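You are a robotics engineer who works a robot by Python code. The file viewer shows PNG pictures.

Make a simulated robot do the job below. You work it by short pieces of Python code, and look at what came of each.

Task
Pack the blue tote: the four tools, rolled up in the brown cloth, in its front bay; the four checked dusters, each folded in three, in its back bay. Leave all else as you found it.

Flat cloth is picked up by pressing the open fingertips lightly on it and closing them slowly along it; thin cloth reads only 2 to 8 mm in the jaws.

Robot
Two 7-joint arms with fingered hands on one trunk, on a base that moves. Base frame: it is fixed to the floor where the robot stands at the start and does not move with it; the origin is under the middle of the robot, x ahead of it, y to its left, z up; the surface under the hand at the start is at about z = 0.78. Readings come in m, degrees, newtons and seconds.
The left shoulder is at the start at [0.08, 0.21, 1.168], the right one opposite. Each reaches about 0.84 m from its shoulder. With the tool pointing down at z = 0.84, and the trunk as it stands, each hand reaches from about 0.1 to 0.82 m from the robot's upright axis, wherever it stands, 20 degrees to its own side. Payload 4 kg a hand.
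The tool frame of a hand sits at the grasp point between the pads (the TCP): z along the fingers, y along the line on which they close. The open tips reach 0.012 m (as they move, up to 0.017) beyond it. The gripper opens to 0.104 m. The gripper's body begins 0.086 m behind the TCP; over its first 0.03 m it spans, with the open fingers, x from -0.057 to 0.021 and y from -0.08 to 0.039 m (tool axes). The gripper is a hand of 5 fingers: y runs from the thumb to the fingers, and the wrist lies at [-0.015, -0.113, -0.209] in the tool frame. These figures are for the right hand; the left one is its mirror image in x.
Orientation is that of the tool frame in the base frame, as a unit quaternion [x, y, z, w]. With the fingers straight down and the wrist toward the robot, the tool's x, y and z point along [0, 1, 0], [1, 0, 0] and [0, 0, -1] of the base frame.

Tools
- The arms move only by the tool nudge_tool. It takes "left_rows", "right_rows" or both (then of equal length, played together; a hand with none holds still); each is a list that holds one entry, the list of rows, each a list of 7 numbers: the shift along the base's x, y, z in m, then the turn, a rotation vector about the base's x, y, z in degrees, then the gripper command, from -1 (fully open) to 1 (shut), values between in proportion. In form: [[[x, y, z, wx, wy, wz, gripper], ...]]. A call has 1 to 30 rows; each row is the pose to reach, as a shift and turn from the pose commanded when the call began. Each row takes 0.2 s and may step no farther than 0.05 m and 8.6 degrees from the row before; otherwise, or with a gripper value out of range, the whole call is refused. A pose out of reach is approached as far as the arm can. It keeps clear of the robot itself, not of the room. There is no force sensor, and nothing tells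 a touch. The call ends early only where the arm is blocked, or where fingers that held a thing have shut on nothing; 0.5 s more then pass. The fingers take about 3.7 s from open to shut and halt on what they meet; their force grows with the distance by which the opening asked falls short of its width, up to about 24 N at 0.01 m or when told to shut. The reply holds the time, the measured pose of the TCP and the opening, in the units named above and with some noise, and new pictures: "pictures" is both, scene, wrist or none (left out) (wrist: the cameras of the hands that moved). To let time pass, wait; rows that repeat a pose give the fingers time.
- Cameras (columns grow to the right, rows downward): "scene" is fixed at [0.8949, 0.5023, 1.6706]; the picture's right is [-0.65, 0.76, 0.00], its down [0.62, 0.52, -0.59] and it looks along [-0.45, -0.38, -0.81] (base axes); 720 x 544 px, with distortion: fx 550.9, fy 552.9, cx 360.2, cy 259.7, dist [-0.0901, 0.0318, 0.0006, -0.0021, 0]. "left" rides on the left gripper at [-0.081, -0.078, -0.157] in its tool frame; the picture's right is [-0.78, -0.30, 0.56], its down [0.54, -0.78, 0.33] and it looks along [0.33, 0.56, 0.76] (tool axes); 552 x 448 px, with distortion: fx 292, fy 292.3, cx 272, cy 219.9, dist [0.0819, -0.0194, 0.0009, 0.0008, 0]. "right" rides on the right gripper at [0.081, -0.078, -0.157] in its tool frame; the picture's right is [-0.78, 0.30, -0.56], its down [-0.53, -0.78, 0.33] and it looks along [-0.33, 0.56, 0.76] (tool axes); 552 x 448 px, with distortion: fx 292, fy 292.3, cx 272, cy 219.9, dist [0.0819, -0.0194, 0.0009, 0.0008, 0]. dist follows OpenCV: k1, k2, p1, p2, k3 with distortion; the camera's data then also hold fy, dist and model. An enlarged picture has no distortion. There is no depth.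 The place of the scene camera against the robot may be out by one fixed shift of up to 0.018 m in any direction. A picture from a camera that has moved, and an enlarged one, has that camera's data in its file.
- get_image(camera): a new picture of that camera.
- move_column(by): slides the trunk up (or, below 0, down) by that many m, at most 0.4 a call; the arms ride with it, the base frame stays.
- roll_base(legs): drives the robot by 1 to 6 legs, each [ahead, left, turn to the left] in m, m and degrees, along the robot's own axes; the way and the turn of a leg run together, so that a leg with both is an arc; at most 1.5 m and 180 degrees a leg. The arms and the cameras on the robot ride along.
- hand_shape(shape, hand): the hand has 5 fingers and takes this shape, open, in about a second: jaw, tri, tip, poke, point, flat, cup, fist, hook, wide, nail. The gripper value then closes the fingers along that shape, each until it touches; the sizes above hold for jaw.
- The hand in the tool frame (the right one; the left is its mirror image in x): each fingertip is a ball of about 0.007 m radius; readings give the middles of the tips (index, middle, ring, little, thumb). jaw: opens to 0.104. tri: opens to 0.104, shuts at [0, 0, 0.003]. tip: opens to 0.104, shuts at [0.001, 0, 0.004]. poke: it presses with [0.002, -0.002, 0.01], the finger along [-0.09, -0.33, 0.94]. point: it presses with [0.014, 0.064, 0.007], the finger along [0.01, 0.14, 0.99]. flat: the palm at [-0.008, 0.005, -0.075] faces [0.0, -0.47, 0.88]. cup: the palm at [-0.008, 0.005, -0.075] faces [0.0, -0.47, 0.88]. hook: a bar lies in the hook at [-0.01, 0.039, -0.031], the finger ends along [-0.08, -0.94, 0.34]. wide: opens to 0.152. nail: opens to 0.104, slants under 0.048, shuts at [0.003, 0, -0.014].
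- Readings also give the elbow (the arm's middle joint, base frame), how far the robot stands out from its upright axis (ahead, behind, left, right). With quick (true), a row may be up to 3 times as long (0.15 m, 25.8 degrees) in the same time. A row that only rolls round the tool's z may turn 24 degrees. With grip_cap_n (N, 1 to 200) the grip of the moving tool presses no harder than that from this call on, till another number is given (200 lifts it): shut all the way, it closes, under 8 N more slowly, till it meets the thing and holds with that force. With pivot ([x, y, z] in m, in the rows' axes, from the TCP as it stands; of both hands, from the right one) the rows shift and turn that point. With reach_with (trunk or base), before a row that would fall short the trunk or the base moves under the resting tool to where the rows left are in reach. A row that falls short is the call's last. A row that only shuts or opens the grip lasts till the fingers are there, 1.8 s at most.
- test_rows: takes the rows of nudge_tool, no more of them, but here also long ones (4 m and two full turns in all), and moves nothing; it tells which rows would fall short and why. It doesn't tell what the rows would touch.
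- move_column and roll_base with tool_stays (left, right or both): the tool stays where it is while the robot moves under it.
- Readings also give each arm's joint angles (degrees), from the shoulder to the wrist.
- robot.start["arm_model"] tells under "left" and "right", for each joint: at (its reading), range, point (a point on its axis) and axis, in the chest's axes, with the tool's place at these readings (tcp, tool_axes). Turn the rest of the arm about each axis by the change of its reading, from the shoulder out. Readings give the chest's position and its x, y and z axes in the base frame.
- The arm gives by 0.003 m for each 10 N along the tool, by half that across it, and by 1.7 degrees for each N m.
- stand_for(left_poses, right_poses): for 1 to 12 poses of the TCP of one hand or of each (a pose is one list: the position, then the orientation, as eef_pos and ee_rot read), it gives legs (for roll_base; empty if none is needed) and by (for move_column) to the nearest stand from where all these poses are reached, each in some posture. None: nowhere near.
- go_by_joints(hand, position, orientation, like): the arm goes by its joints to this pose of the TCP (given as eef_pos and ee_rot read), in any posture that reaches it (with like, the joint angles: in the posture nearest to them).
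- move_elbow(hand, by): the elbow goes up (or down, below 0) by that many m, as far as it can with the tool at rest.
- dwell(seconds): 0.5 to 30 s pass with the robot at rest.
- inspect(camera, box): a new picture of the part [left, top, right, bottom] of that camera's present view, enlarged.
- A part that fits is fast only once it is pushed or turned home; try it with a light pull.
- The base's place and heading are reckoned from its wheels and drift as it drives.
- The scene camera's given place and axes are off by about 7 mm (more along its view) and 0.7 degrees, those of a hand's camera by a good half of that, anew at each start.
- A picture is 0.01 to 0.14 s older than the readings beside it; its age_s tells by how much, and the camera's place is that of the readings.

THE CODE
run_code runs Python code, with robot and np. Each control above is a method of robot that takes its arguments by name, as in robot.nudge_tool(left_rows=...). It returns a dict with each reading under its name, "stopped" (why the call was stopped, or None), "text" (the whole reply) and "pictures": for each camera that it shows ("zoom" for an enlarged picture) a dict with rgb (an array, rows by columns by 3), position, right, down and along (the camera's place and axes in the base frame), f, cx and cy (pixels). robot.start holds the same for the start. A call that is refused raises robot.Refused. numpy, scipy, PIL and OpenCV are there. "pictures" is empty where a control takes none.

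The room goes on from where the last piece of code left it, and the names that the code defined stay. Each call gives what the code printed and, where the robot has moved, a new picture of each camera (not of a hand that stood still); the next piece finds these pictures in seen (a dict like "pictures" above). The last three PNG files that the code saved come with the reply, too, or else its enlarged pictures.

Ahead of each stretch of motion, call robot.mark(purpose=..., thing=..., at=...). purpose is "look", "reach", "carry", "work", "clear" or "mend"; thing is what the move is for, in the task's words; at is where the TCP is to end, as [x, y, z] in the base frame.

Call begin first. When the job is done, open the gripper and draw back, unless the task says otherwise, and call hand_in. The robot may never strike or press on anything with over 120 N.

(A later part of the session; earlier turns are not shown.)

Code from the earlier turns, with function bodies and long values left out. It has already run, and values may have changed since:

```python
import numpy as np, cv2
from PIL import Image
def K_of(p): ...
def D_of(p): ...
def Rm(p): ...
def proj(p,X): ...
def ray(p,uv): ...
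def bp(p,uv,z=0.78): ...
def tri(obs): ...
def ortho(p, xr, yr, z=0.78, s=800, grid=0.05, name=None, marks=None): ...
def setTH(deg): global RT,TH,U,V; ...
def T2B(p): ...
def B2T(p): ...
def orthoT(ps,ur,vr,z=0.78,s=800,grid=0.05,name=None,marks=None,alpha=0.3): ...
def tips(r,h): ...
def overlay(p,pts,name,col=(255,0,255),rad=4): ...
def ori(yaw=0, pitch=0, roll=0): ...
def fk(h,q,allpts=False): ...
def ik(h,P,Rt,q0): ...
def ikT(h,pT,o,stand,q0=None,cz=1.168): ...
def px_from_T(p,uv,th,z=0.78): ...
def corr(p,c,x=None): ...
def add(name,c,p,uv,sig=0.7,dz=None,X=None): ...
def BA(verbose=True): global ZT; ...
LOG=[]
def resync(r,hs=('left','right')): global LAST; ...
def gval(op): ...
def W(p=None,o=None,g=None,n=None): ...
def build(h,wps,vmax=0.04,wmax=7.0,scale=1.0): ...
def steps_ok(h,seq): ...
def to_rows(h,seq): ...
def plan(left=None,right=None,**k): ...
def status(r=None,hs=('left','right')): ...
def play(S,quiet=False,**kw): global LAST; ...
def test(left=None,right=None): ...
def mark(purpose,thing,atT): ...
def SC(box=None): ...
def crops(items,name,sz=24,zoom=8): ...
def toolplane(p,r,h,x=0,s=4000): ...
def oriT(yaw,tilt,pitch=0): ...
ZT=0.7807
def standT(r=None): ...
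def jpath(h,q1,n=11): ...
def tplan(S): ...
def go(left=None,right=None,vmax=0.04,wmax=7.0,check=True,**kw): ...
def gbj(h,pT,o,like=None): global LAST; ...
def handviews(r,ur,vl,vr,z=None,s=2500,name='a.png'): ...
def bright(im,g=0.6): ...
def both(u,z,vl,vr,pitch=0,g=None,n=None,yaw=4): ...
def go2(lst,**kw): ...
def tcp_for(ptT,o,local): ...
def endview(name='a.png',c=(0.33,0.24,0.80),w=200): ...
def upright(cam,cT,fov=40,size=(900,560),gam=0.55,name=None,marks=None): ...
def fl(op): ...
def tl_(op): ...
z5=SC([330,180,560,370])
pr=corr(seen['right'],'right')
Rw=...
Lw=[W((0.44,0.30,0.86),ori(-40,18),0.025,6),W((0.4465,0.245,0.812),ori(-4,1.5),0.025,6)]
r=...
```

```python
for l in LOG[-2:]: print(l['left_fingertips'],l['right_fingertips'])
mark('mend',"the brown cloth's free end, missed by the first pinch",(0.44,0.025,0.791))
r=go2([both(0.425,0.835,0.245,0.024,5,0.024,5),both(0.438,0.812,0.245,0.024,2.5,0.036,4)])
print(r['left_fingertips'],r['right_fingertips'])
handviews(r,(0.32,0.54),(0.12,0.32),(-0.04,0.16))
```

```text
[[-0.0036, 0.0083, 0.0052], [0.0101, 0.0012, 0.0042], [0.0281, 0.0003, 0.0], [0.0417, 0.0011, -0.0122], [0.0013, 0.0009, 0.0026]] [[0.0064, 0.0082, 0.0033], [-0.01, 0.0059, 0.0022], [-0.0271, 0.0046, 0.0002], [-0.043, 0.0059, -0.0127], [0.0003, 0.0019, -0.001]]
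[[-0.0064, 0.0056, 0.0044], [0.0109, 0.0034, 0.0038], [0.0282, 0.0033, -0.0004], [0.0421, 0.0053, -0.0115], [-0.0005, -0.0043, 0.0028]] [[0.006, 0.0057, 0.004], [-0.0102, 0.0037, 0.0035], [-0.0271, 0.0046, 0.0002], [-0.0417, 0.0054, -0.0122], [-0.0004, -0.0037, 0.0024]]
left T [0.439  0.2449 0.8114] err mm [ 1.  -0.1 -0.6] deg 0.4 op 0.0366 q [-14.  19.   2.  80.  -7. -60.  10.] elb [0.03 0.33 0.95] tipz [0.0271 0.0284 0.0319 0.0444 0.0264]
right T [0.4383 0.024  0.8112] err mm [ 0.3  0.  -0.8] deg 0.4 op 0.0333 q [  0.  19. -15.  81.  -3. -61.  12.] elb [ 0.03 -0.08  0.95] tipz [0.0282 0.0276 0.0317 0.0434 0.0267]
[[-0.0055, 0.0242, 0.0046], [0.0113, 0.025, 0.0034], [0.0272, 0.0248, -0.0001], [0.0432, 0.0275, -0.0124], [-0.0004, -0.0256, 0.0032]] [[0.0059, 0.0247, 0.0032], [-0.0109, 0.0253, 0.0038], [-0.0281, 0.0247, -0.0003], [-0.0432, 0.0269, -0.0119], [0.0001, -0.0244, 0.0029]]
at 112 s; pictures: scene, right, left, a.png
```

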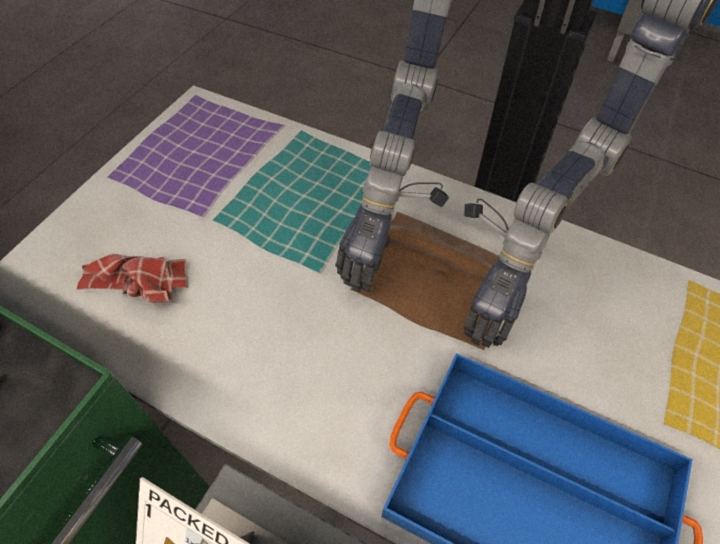

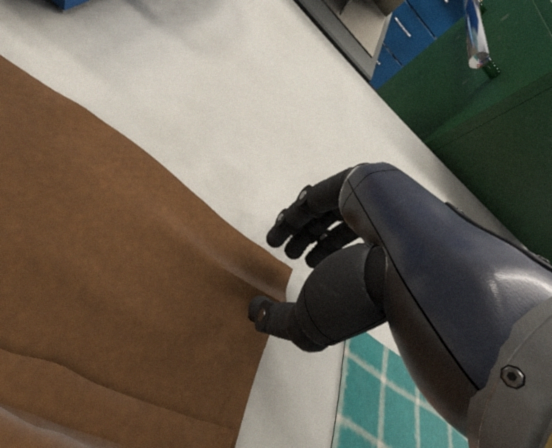

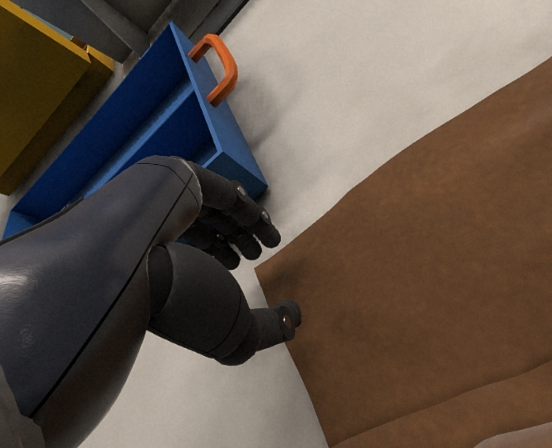

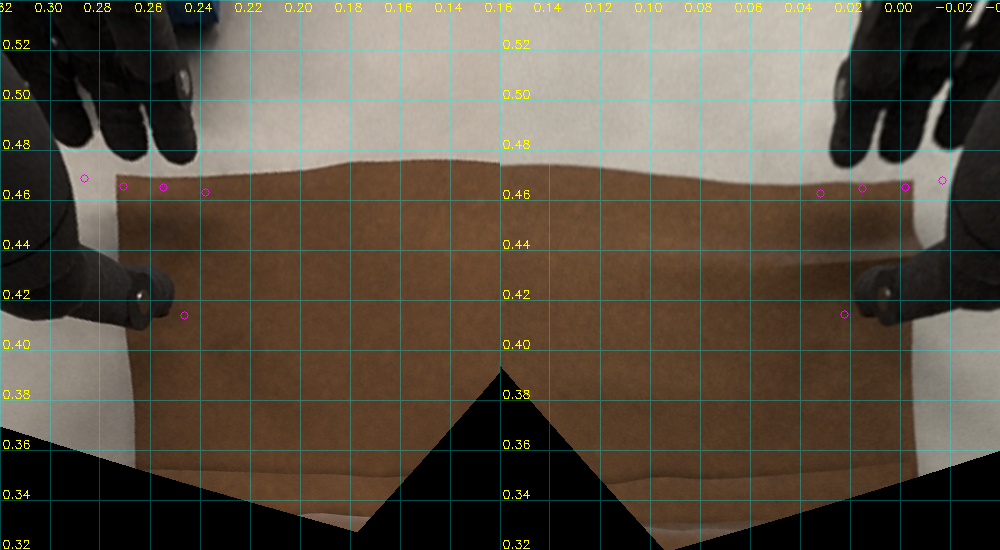

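```python
def pinchview(name='a.png'):
    zl_=robot.inspect(camera='left',box=[190,190,390,352])['pictures']['zoom']; zr_=robot.inspect(camera='right',box=[162,190,362,352])['pictures']['zoom']
    Image.fromarray(bright(np.hstack([zl_['rgb'],zr_['rgb']]))).save(name)
r=go(left=[W((0.436,0.245,0.791),ori(-4,2),0.036,3),W(n=1),W((0.421,0.245,0.7905),ori(-4,4),0.0,9),W(n=2)],right=[W((0.434,0.024,0.791),ori(4,2),0.036,3),W(n=1),W((0.419,0.024,0.7905),ori(4,4),0.0,9),W(n=2)],grip_cap_n=18)
print(r['left_fingertips'],r['right_fingertips']); pinchview()
```

```text
left T [0.4219 0.2447 0.7928] err mm [ 0.9 -0.3  2.3] deg 0.2 op 0.0 q [-15.  14.   2.  82.  -7. -55.  10.] elb [0.01 0.33 0.94] tipz [0.0082 0.0083 0.0115 0.0252 0.009 ]
right T [0.4204 0.0245 0.7934] err mm [1.4 0.5 2.9] deg 0.2 op 0.0 q [  1.  14. -15.  83.  -5. -56.  13.] elb [ 0.01 -0.08  0.94] tipz [0.0094 0.0087 0.014  0.0248 0.0099]
[[-0.0078, 0.0026, 0.0041], [0.0098, 0.0, 0.0038], [0.0283, 0.0006, 0.0006], [0.0432, 0.0019, -0.013], [-0.0007, -0.0009, 0.003]] [[0.0076, 0.0022, 0.0034], [-0.0114, 0.0035, 0.0043], [-0.0285, -0.0008, -0.0013], [-0.0426, 0.0009, -0.012], [-0.0007, -0.0058, 0.0024]]
at 116 s; pictures: scene, right, left, a.png
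```

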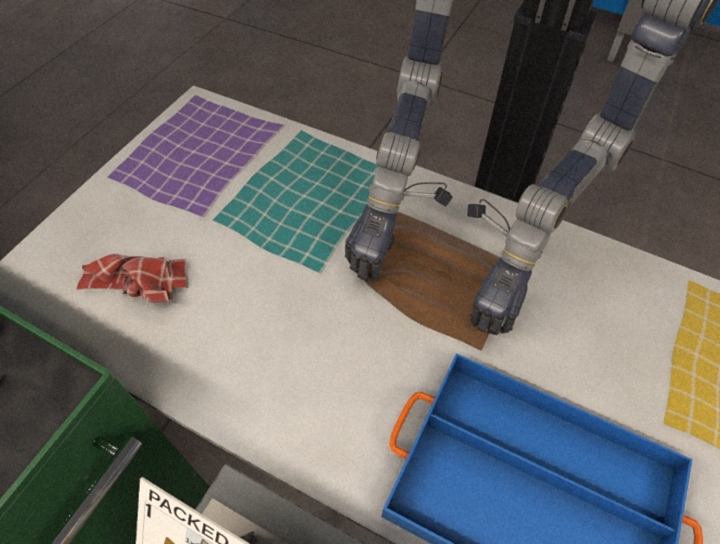

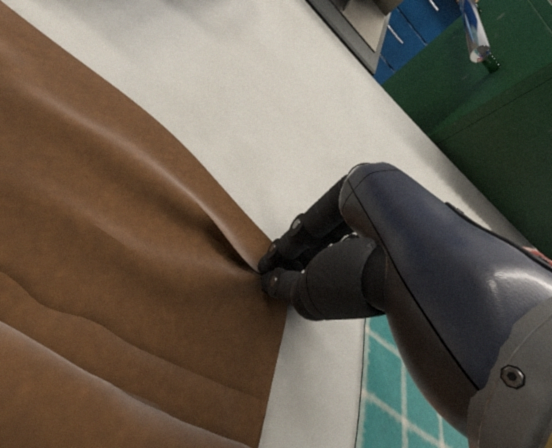

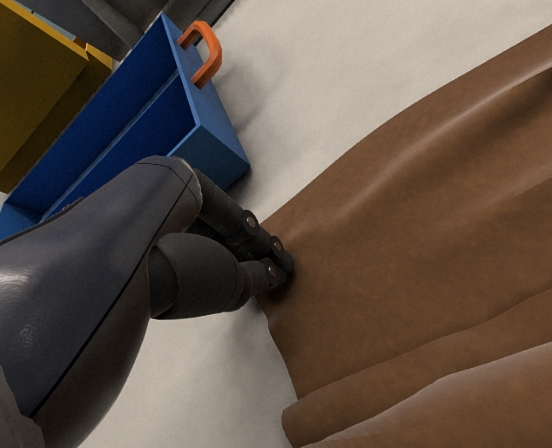

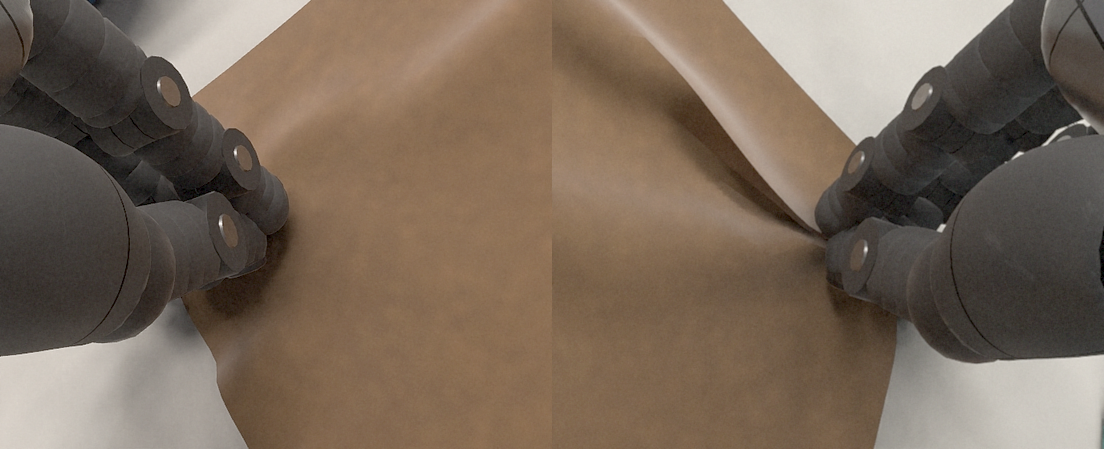

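```python
r=go(left=[W((0.423,0.245,0.802),ori(-4,3),0.0,1),W((0.432,0.243,0.803),ori(-4,2),0.044,8)])
print(r['left_fingertips'])
handviews(r,(0.32,0.54),(0.12,0.32),(-0.04,0.16))
```

```text
left T [0.4327 0.243  0.8026] err mm [ 0.7 -0.  -0.4] deg 0.3 op 0.0433 q [-14.  18.   2.  80.  -7. -59.  10.] elb [0.02 0.33 0.95] tipz [0.0198 0.0194 0.023  0.0351 0.0175]
[[-0.0063, 0.0287, 0.0032], [0.0107, 0.0294, 0.0037], [0.028, 0.0302, 0.0002], [0.0429, 0.0313, -0.0119], [0.0003, -0.0291, 0.0032]]
at 118 s; pictures: scene, left, a.png
```

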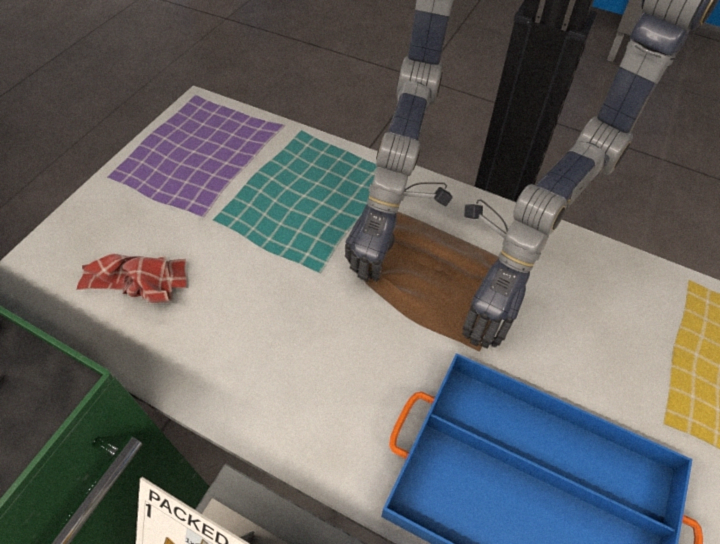

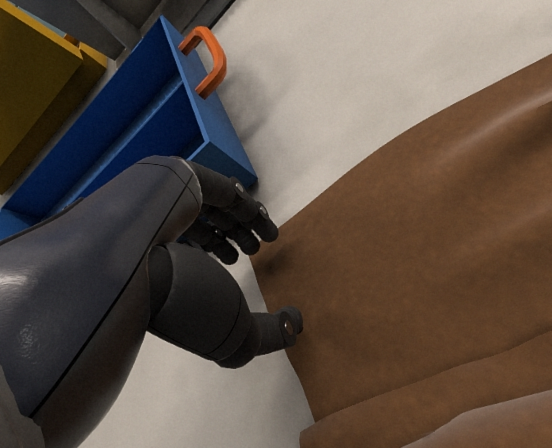

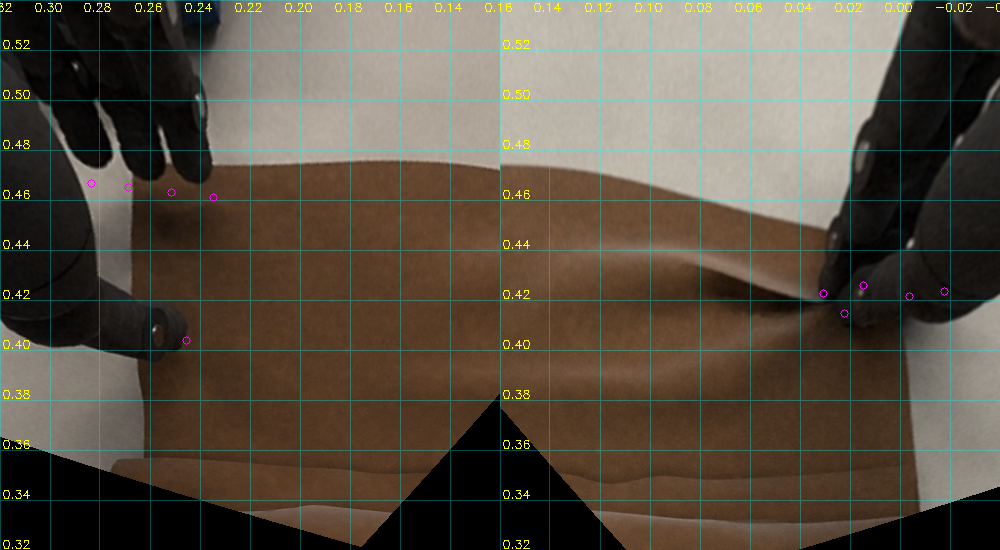

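```python
r=go(left=[W((0.438,0.238,0.7924),ori(-4,0.8),0.044,3)])
A=corr(robot.inspect(camera='left',box=[190,170,410,349])['pictures']['zoom'],'left'); tA=B2T(tips(r,'left'))
r=go(left=[W((0.438,0.238,0.7924),ori(-4,1.3),0.022,8)]); print(r['left_fingertips'])
B=corr(robot.inspect(camera='left',box=[190,170,410,349])['pictures']['zoom'],'left'); tB=B2T(tips(r,'left'))
Image.fromarray(bright(np.hstack([A['rgb'],B['rgb']]))).save('a.png')
```

```text
left T [0.4388 0.238  0.7928] err mm [ 0.8 -0.   0.4] deg 0.2 op 0.044 q [-14.  20.   2.  76.  -6. -59.  10.] elb [0.03 0.33 0.95] tipz [0.0093 0.0087 0.0122 0.0243 0.0088]
left T [0.4387 0.2379 0.792 ] err mm [ 0.7 -0.1 -0.4] deg 0.3 op 0.0207 q [-15.  20.   2.  76.  -7. -58.  10.] elb [0.03 0.33 0.95] tipz [0.0081 0.0088 0.0118 0.0235 0.0102]
[[-0.0057, 0.0162, 0.0035], [0.0106, 0.0181, 0.0028], [0.0272, 0.0144, -0.0002], [0.0425, 0.0156, -0.0119], [-0.0013, -0.0114, 0.0009]]
at 121 s; pictures: scene, left, a.png
```

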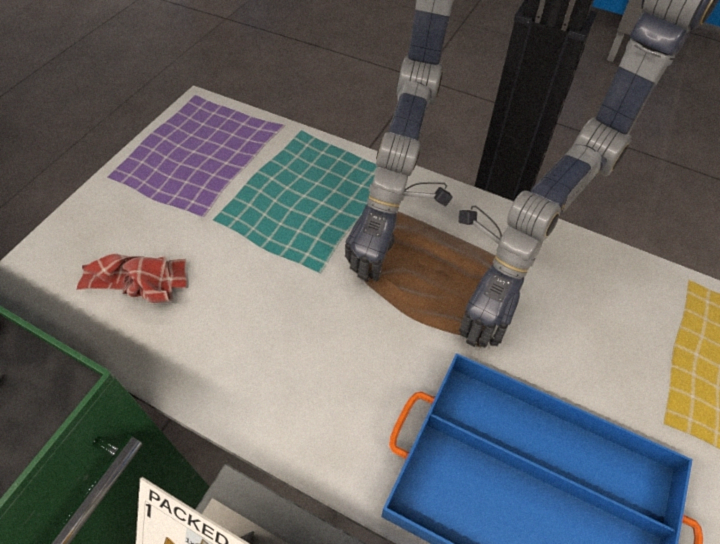

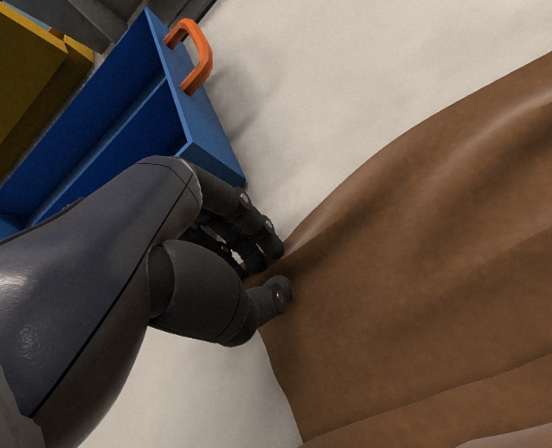

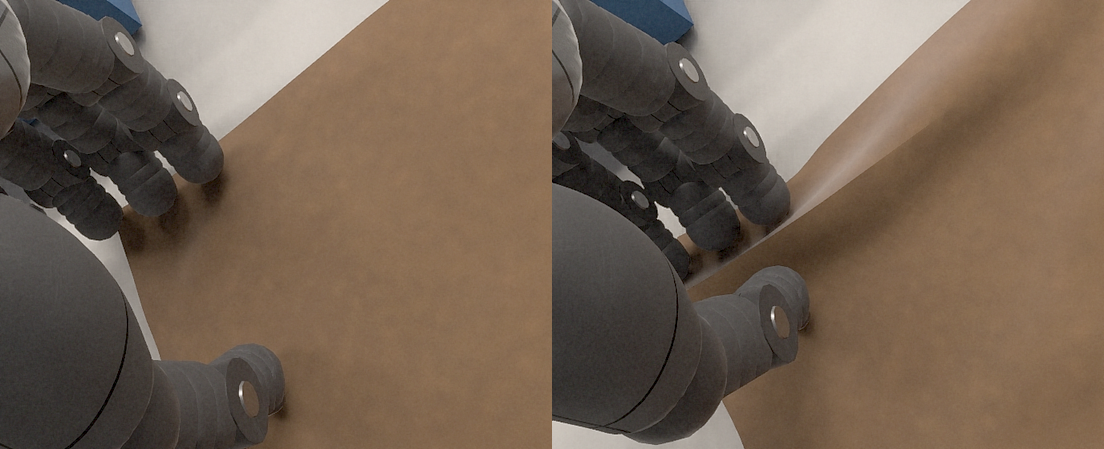

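```python
r=go(left=[W((0.434,0.238,0.7922),ori(-4,3),0.0,7),W(n=2)],grip_cap_n=18); print(r['left_fingertips']); pinchview()
```

```text
left T [0.4345 0.2381 0.7924] err mm [0.5 0.1 0.2] deg 0.2 op 0.0052 q [-15.  18.   2.  78.  -8. -56.  11.] elb [0.02 0.33 0.95] tipz [0.0083 0.0104 0.0115 0.023  0.0118]
[[-0.0064, 0.0107, 0.004], [0.0113, 0.008, 0.0017], [0.0271, 0.0065, 0.0005], [0.0431, 0.0079, -0.011], [-0.0003, -0.0005, -0.0001]]
at 124 s; pictures: scene, left, a.png
```

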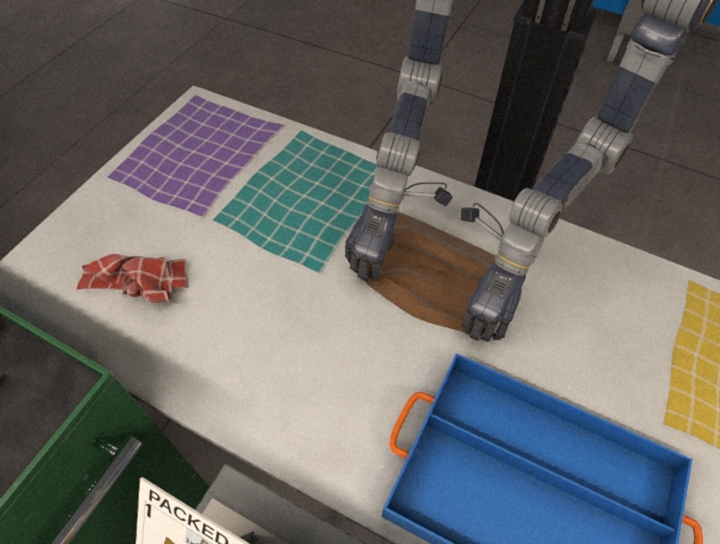

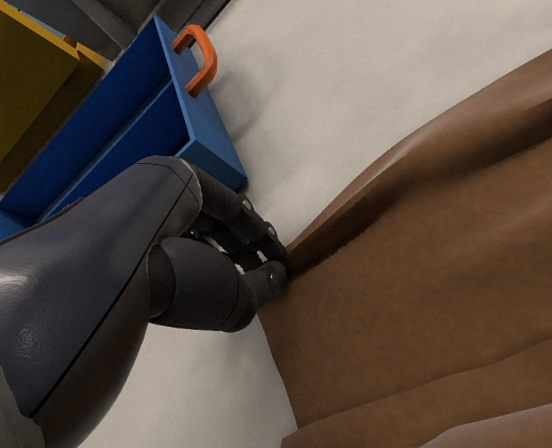

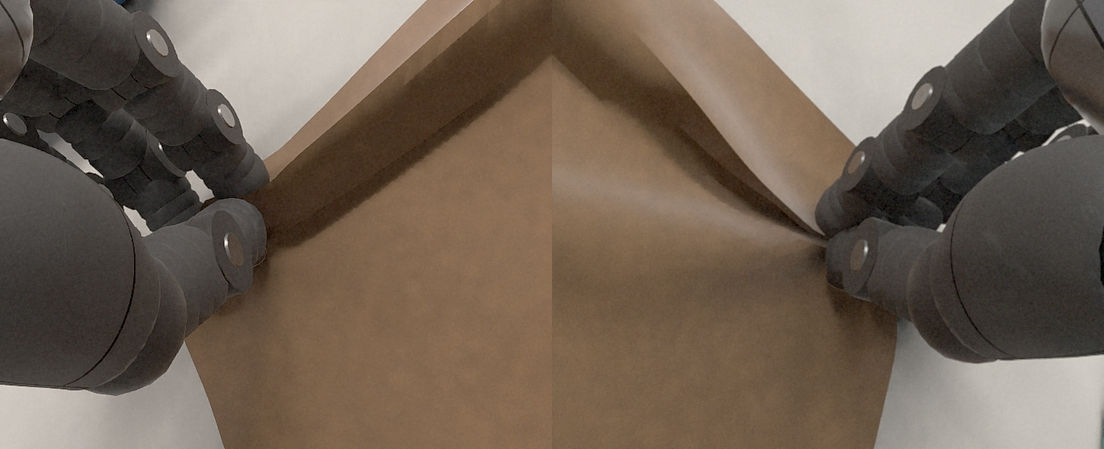

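```python
mark('work','the brown cloth: wind its free end round the roll',(0.25,0.025,0.815))
r=go(left=[W((0.434,0.238,0.799),None,0,2),W((0.422,0.24,0.822),ori(-4,5),0,3)],right=[W((0.419,0.024,0.799),None,0,2),W((0.414,0.024,0.822),ori(4,5),0,3)]); print(r['left_fingertips'],r['right_fingertips']); pinchview()
```

```text
left T [0.4224 0.2394 0.8221] err mm [ 0.4 -0.6  0.1] deg 0.0 op 0.0037 q [-15.  15.   1.  86.  -8. -60.  11.] elb [0.01 0.33 0.94] tipz [0.0383 0.0394 0.0422 0.054  0.0415]
right T [0.4145 0.0235 0.8217] err mm [ 0.5 -0.5 -0.3] deg 0.3 op 0.0 q [  1.  13. -15.  89.  -5. -60.  12.] elb [ 0.   -0.08  0.94] tipz [0.0371 0.0362 0.0423 0.0531 0.038 ]
[[-0.0064, 0.0107, 0.004], [0.0118, 0.0082, 0.0027], [0.0266, 0.0052, -0.0003], [0.0435, 0.0059, -0.0121], [-0.0003, -0.0005, -0.0001]] [[0.0057, 0.0025, 0.0041], [-0.0107, 0.0042, 0.0052], [-0.0285, -0.0008, -0.0013], [-0.0426, 0.0009, -0.012], [-0.0021, -0.0051, 0.0026]]
at 125 s; pictures: scene, right, left, a.png
```

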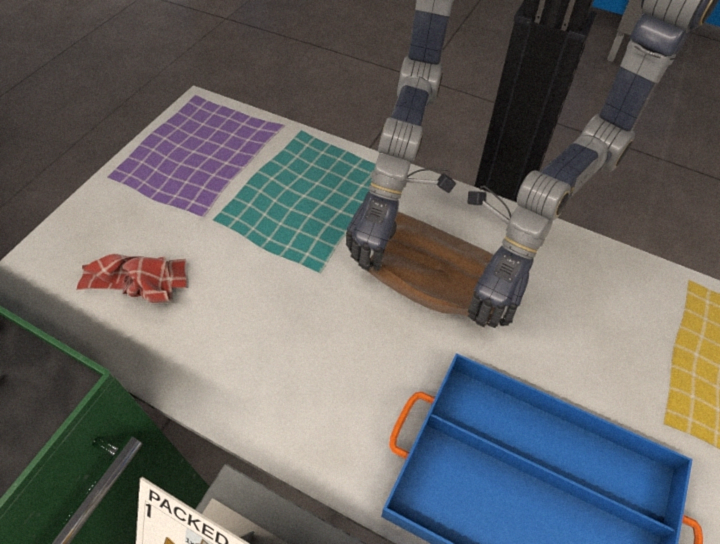

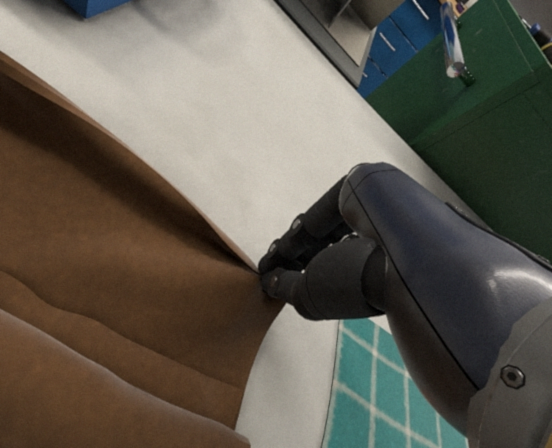

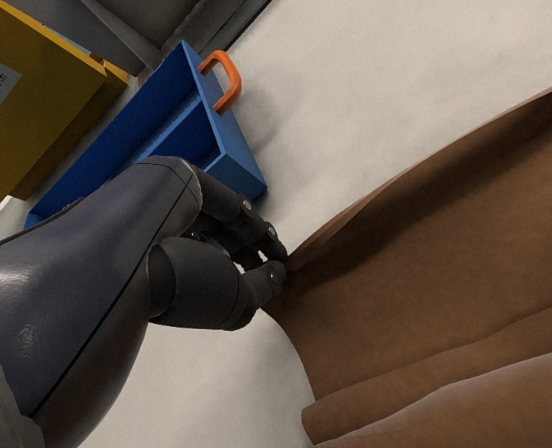

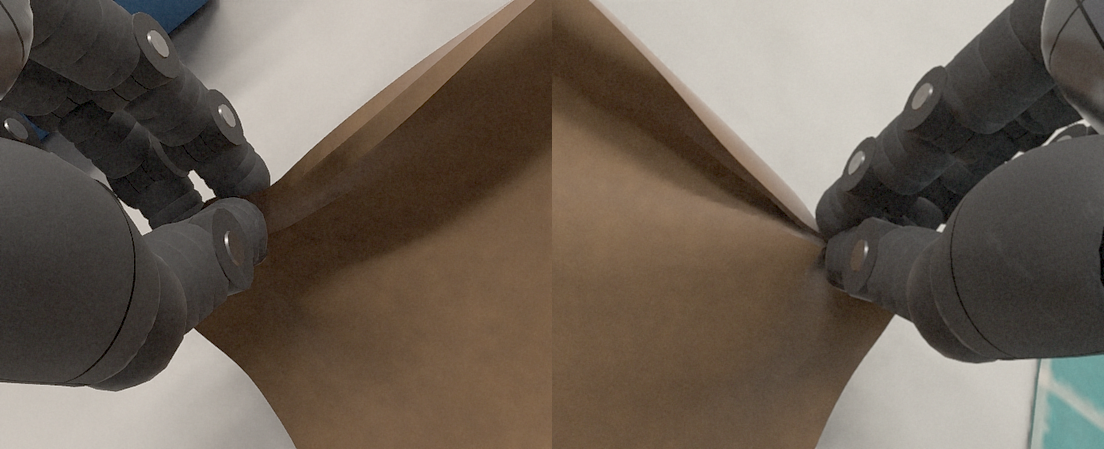

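```python
r=go2([both(0.378,0.861,0.241,0.024,10,0,4),both(0.325,0.878,0.241,0.024,16,0,4),both(0.282,0.86,0.241,0.024,22,0,4),both(0.258,0.835,0.241,0.024,26,0,3)],pictures='wrist')
z5=SC([350,170,560,330]); Image.fromarray(z5['rgb']).save('b.png')
```

```text
left T [0.2586 0.2406 0.8351] err mm [ 0.6 -0.4  0.1] deg 0.2 op 0.0037 q [-13. -30. -12. 113. -47. -28.  47.] elb [-0.21  0.39  0.99] tipz [0.056  0.0543 0.0569 0.0678 0.0543]
right T [0.2581 0.0244 0.8345] err mm [ 0.1  0.4 -0.5] deg 0.1 op 0.0 q [  4. -34. -18. 114. -32. -20.  25.] elb [-0.23 -0.06  1.  ] tipz [0.0512 0.051  0.0547 0.0651 0.0486]
at 129 s; pictures: scene, right, left, b.png
```

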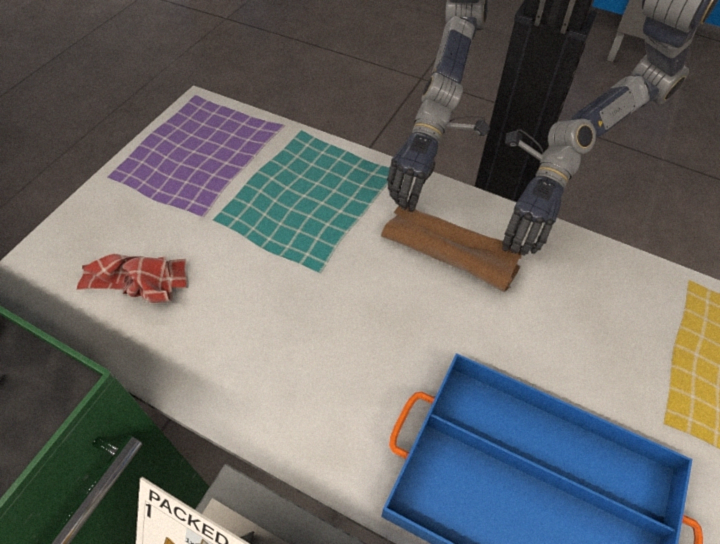

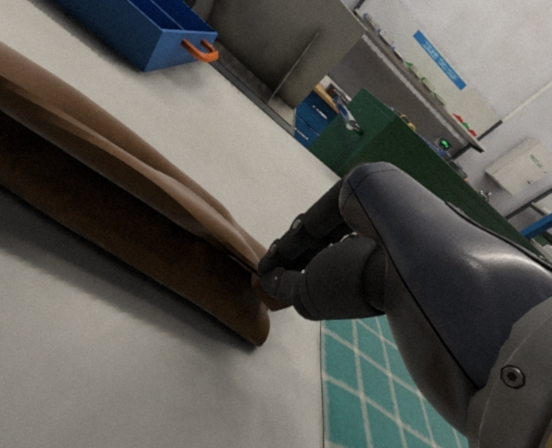

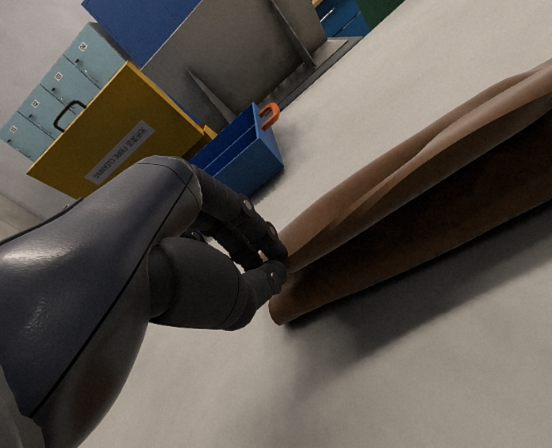

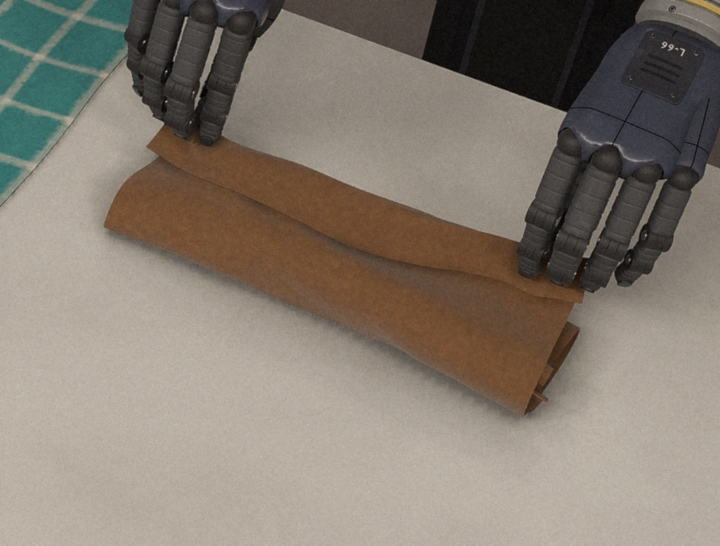

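```python
r=go2([both(0.238,0.82,0.242,0.023,26,0,3),both(0.228,0.799,0.242,0.023,22,0,4)])
z5=SC([370,170,560,314]); Image.fromarray(z5['rgb']).save('a.png')
mark('clear','the rolled brown cloth',(0.2,0.02,0.84))
r=go2([both(0.220,0.803,0.242,0.023,18,0.026,5),both(0.205,0.83,0.245,0.02,10,0.04,4)],pictures='wrist')
z5=SC([370,170,560,314]); Image.fromarray(z5['rgb']).save('b.png')
```

```text
left T [0.228  0.2416 0.7987] err mm [-0.  -0.4 -0.3] deg 0.3 op 0.0037 q [-12. -34. -13. 110. -51. -26.  52.] elb [-0.22  0.39  1.  ] tipz [0.0188 0.0174 0.0202 0.0313 0.0179]
right T [0.2278 0.0236 0.7995] err mm [-0.2  0.6  0.5] deg 0.1 op 0.0 q [  5. -37. -17. 111. -33. -17.  25.] elb [-0.24 -0.06  1.01] tipz [0.0159 0.0155 0.0197 0.0303 0.0139]
left T [0.206  0.2446 0.8301] err mm [ 1.  -0.4  0.1] deg 0.4 op 0.0396 q [-20. -31. -10. 121. -29. -49.  33.] elb [-0.21  0.41  0.99] tipz [0.0499 0.0503 0.0546 0.0661 0.0413]
right T [0.2059 0.0199 0.8299] err mm [ 0.9 -0.1 -0.1] deg 0.3 op 0.0403 q [ -2. -34. -16. 122. -22. -43.  18.] elb [-0.23 -0.09  1.  ] tipz [0.0501 0.0506 0.0534 0.0665 0.0411]
at 134 s; pictures: scene, right, left, a.png, b.png
```

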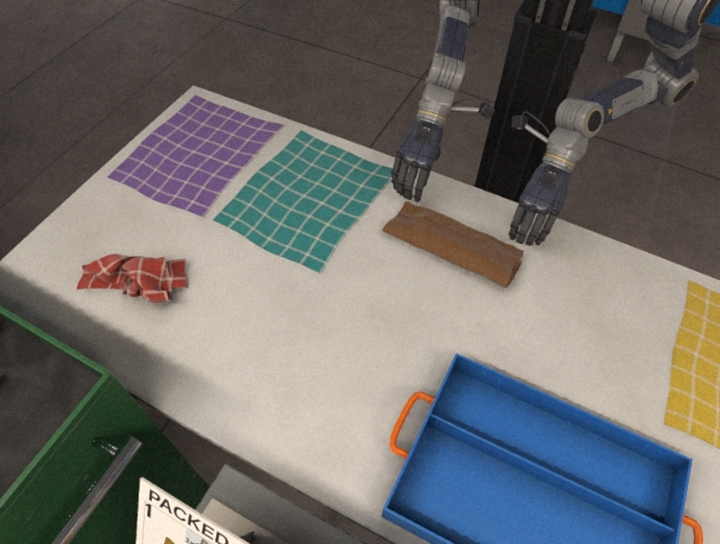

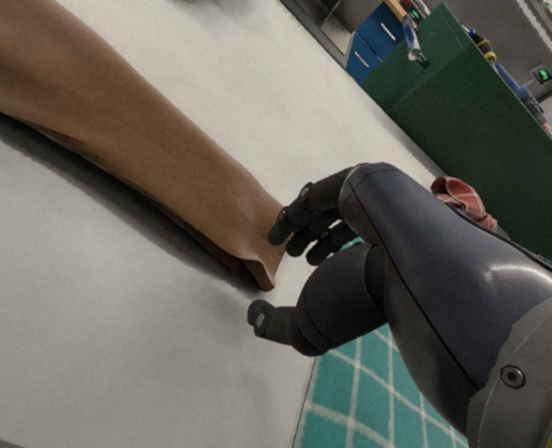

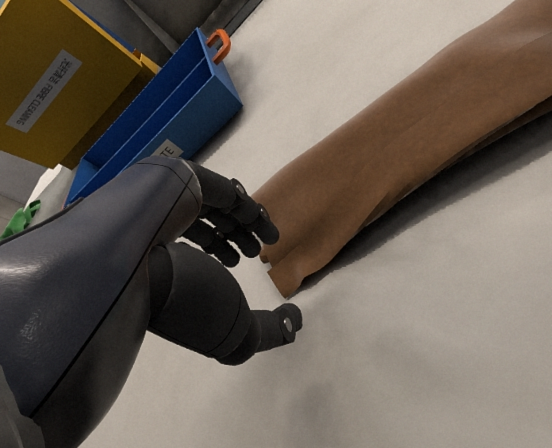

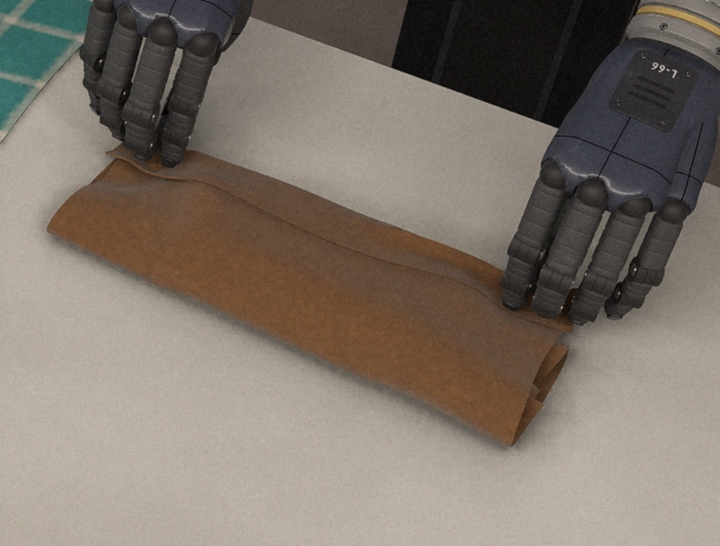

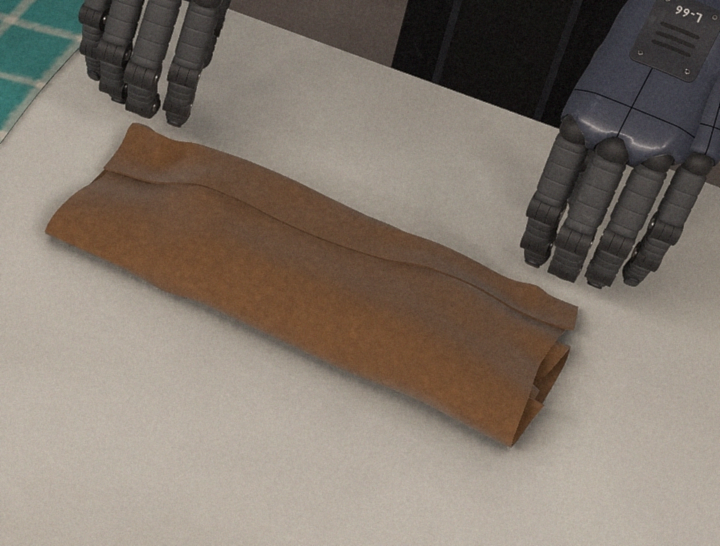

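```python
z5=SC([370,170,560,314]); pl=corr(robot.get_image(camera='left')['pictures']['left'],'left'); pr=corr(robot.get_image(camera='right')['pictures']['right'],'right')
zl_=corr(robot.inspect(camera='left',box=[250,0,552,300])['pictures']['zoom'],'left'); zr_=corr(robot.inspect(camera='right',box=[0,0,302,300])['pictures']['zoom'],'right')
rows=[]
for zz in (0.025,0.04):
    rows.append(np.hstack([bright(orthoT(p,(0.2,0.37),(-0.03,0.30),z=ZT+zz,s=1400,grid=0.02),0.7) for p in ([pl,zl_],[z5],[pr,zr_])]))
Image.fromarray(np.vstack(rows)).save('a.png')
Image.fromarray(bright(SC([490,235,540,295])['rgb'])).save('b.png')
```

```text
at 134 s; pictures: a.png, b.png
```

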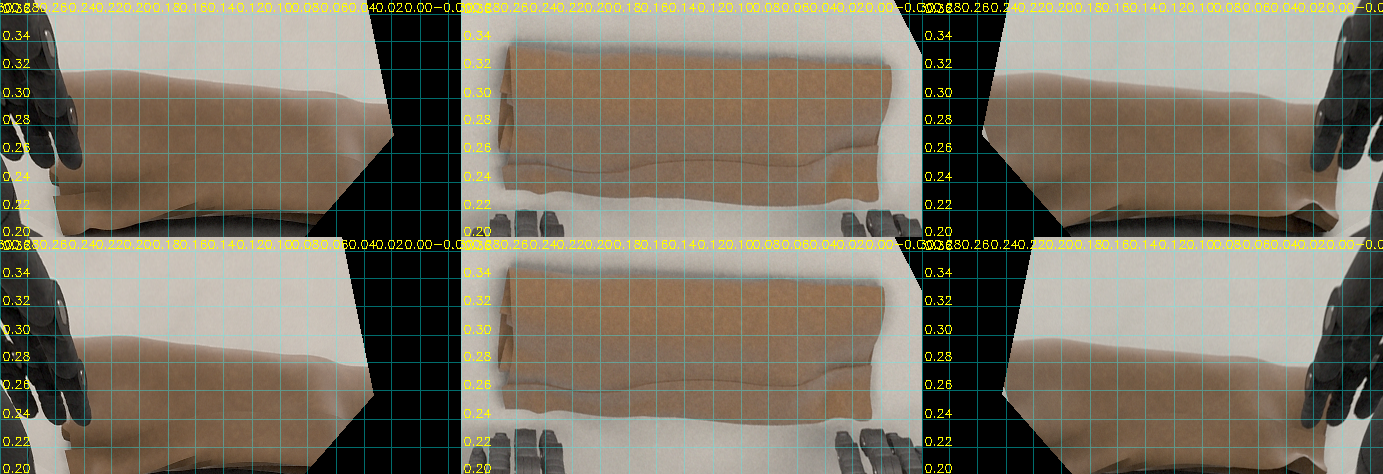

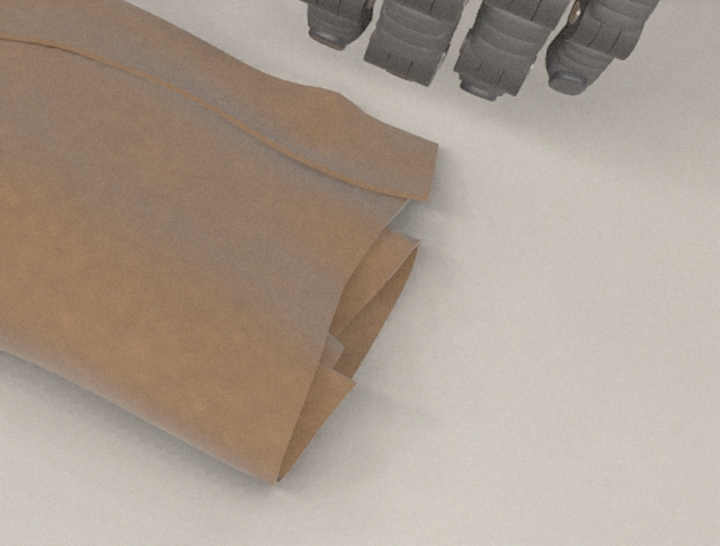

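```python
mark('reach','the roll, smoothing its loose end down',(0.275,0.122,0.795))
vg=0.122
def thumb_at(u,z,pitch,op=0.104,v_=None,n=None,yaw=0): 
    o=ori(yaw,pitch); return W(tcp_for((u,vg if v_ is None else v_,ZT+z),o,tl_(op)),o,op,n)
Lw=[W((0.25,0.225,0.865),ori(-2,11),0.07,6),thumb_at(0.263,0.052,12,n=7),thumb_at(0.263,0.040,12,n=2)]
Rw=[W((0.21,-0.02,0.86),ori(4,5),0.04,4),W((0.24,-0.14,0.87),ori(0,0),0.04,6)]
r=go(left=Lw,right=Rw); print(B2T(tips(r,'left'))[4])
zl_=robot.inspect(camera='left',box=[210,250,450,445])['pictures']['zoom']; Image.fromarray(bright(zl_['rgb'])).save('a.png')
vp=upright('right',(0.26,0.12,0.81),fov=35,gam=0.6,name='b.png')
```

```text
left T [0.3227 0.1211 0.8347] err mm [ 2.  -0.9 -0.8] deg 0.2 op 0.1029 q [-25.   6. -22.  95. -34. -68.  51.] elb [-0.03  0.35  0.94] tipz [0.0612 0.0622 0.0662 0.0852 0.0404]
right T [ 0.2412 -0.141   0.8689] err mm [ 1.2 -1.  -1.1] deg 0.3 op 0.0403 q [  3. -12.  21. 123.  18. -77. -20.] elb [-0.13 -0.06  0.95] tipz [0.0844 0.085  0.0876 0.1004 0.0851]
[0.2661 0.1213 0.8211]
at 138 s; pictures: scene, right, left, a.png, b.png
```

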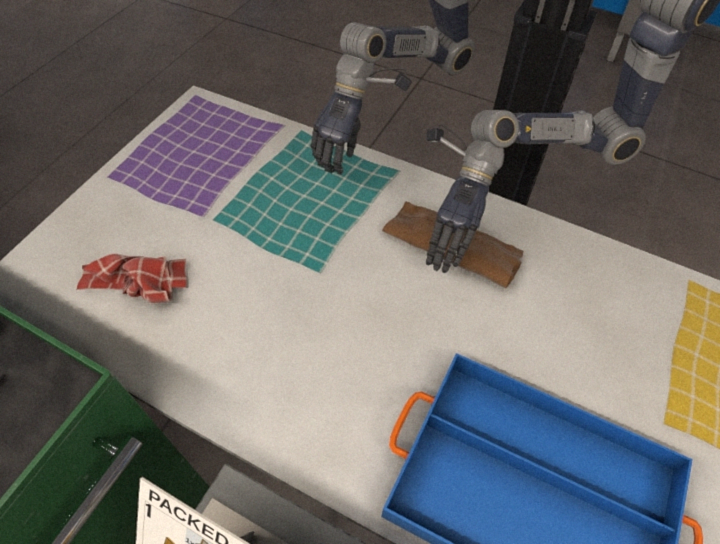

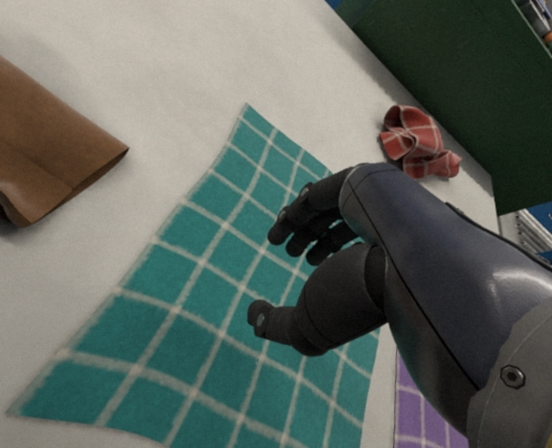

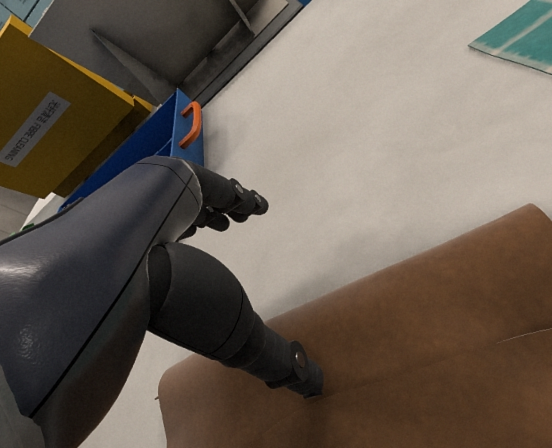

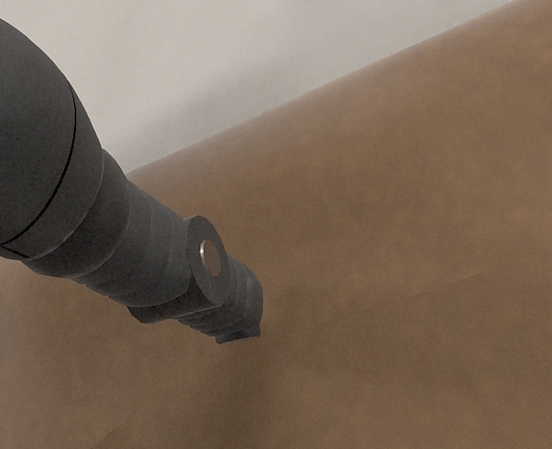

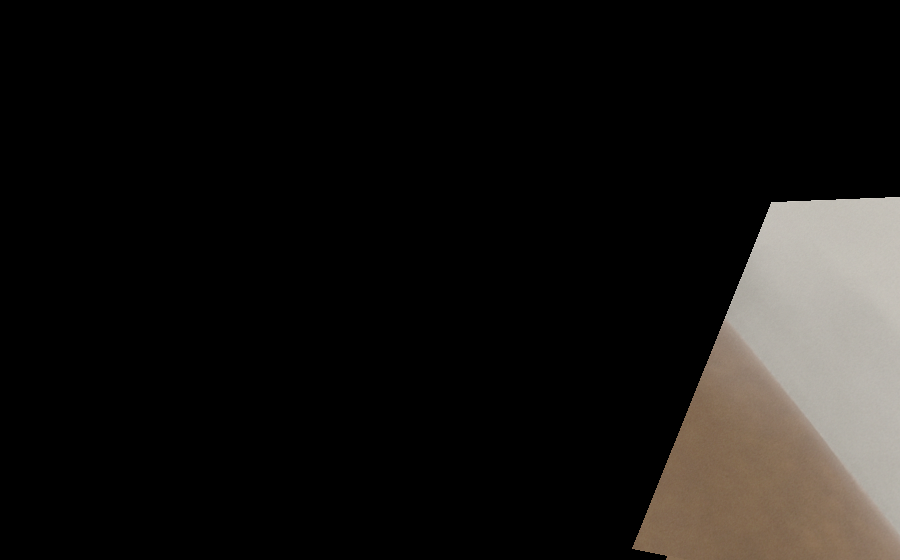

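```python
def ray_plane(pa,uva,pb,uv1,uv2):
    d=ray(pa,uva)[0]; o=np.array(pa['position']); n=np.cross(*ray(pb,[uv1,uv2])); t=(np.array(pb['position'])-o)@n/(d@n); return B2T(o+t*d)-[0,0,ZT]
zc_=corr(zl_,'left')
print(ray_plane(zc_,(400,293),z5,(262,212),(310,236)),ray_plane(zc_,(300,318),z5,(290,226),(340,247)),ray_plane(zc_,(110,435),z5,(380,257),(430,268)))
```

```text
[0.2558 0.0881 0.0285] [0.2585 0.1115 0.0287] [0.2515 0.1711 0.0258]
at 138 s; pictures: none, as the robot has not moved
```

```python
r=go(left=[thumb_at(0.256,0.0338,12,n=3)])
r=go(left=[thumb_at(0.244,0.0325,12,n=3),thumb_at(0.228,0.026,12,n=3),thumb_at(0.205,0.019,12,n=4)],pictures='wrist')
z5=SC([370,170,560,314]); Image.fromarray(z5['rgb']).save('b.png')
```

```text
left T [0.3148 0.1209 0.8286] err mm [ 1.1 -1.1 -0.7] deg 0.1 op 0.1029 q [-25.   5. -22.  96. -35. -67.  52.] elb [-0.04  0.35  0.94] tipz [0.0551 0.056  0.0601 0.0791 0.0344]
left T [0.2638 0.1213 0.814 ] err mm [ 1.2 -0.7 -0.5] deg 0.1 op 0.1029 q [-28.  -3. -25.  99. -42. -68.  58.] elb [-0.07  0.37  0.94] tipz [0.0405 0.0414 0.0455 0.0645 0.0198]
at 142 s; pictures: scene, left, b.png
```

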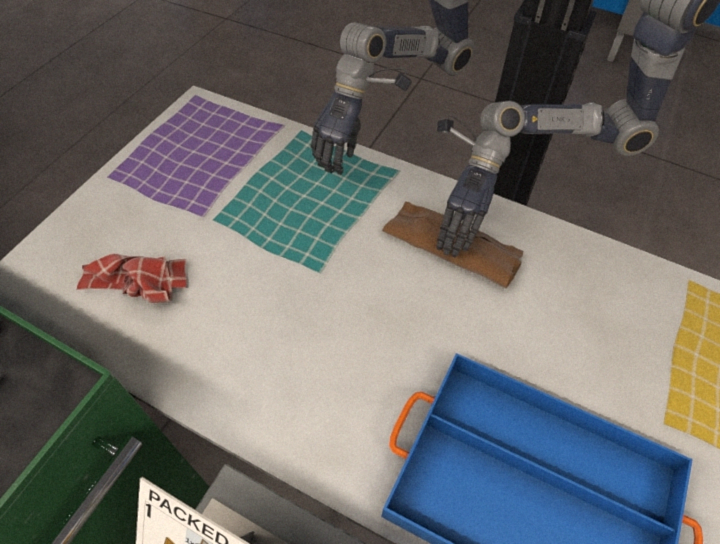

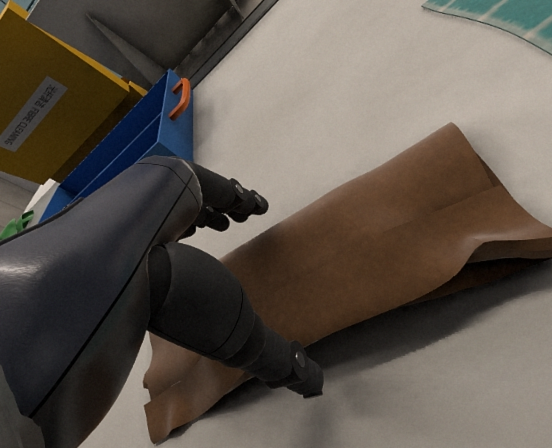

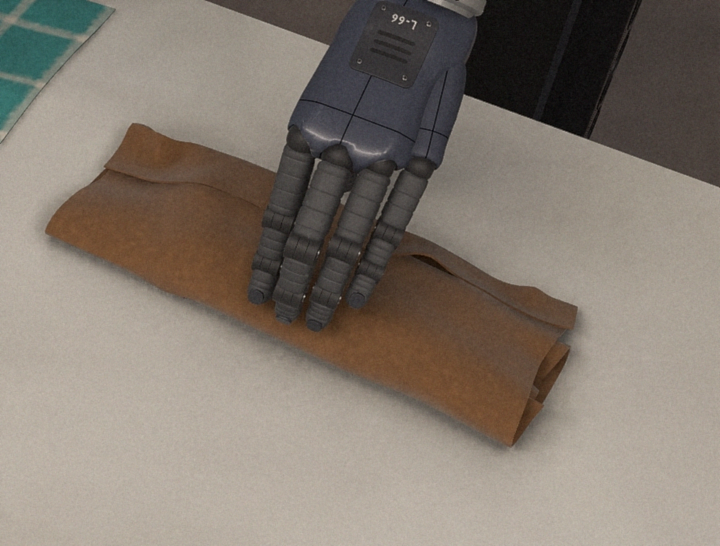

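```python
mark('reach','the roll',(0.28,0.122,0.795))
r=go(left=[thumb_at(0.208,0.036,9,n=2),thumb_at(0.226,0.038,6,n=3),thumb_at(0.223,0.0115,0.5,n=5)],pictures='wrist')
Image.fromarray(bright(r['pictures']['left']['rgb'])).save('a.png')
r=go(left=[W((0.281,vg,ZT+0.0143),ori(0,1),0.09,3),W((0.279,vg,ZT+0.0143),ori(0,1),0.046,9)],grip_cap_n=12,pictures='wrist')
print(r['left_fingertips'])
z5=SC([370,170,560,314]); Image.fromarray(z5['rgb']).save('b.png')
```

```text
left T [0.2833 0.1214 0.7953] err mm [ 0.8 -0.6  0.1] deg 0.2 op 0.1029 q [-25.   6. -22.  94. -26. -73.  49.] elb [-0.03  0.35  0.94] tipz [0.011  0.011  0.0141 0.035  0.0124]
left T [0.2796 0.1213 0.7946] err mm [ 0.6 -0.7 -0.4] deg 0.3 op 0.0403 q [-25.   5. -22.  94. -26. -73.  49.] elb [-0.04  0.35  0.94] tipz [0.0108 0.0105 0.0145 0.0261 0.011 ]
[[-0.0062, 0.0295, 0.0035], [0.0114, 0.0287, 0.0038], [0.0287, 0.0249, -0.0003], [0.0431, 0.0252, -0.0119], [-0.0004, -0.0284, 0.0025]]
at 149 s; pictures: scene, left, a.png, b.png
```

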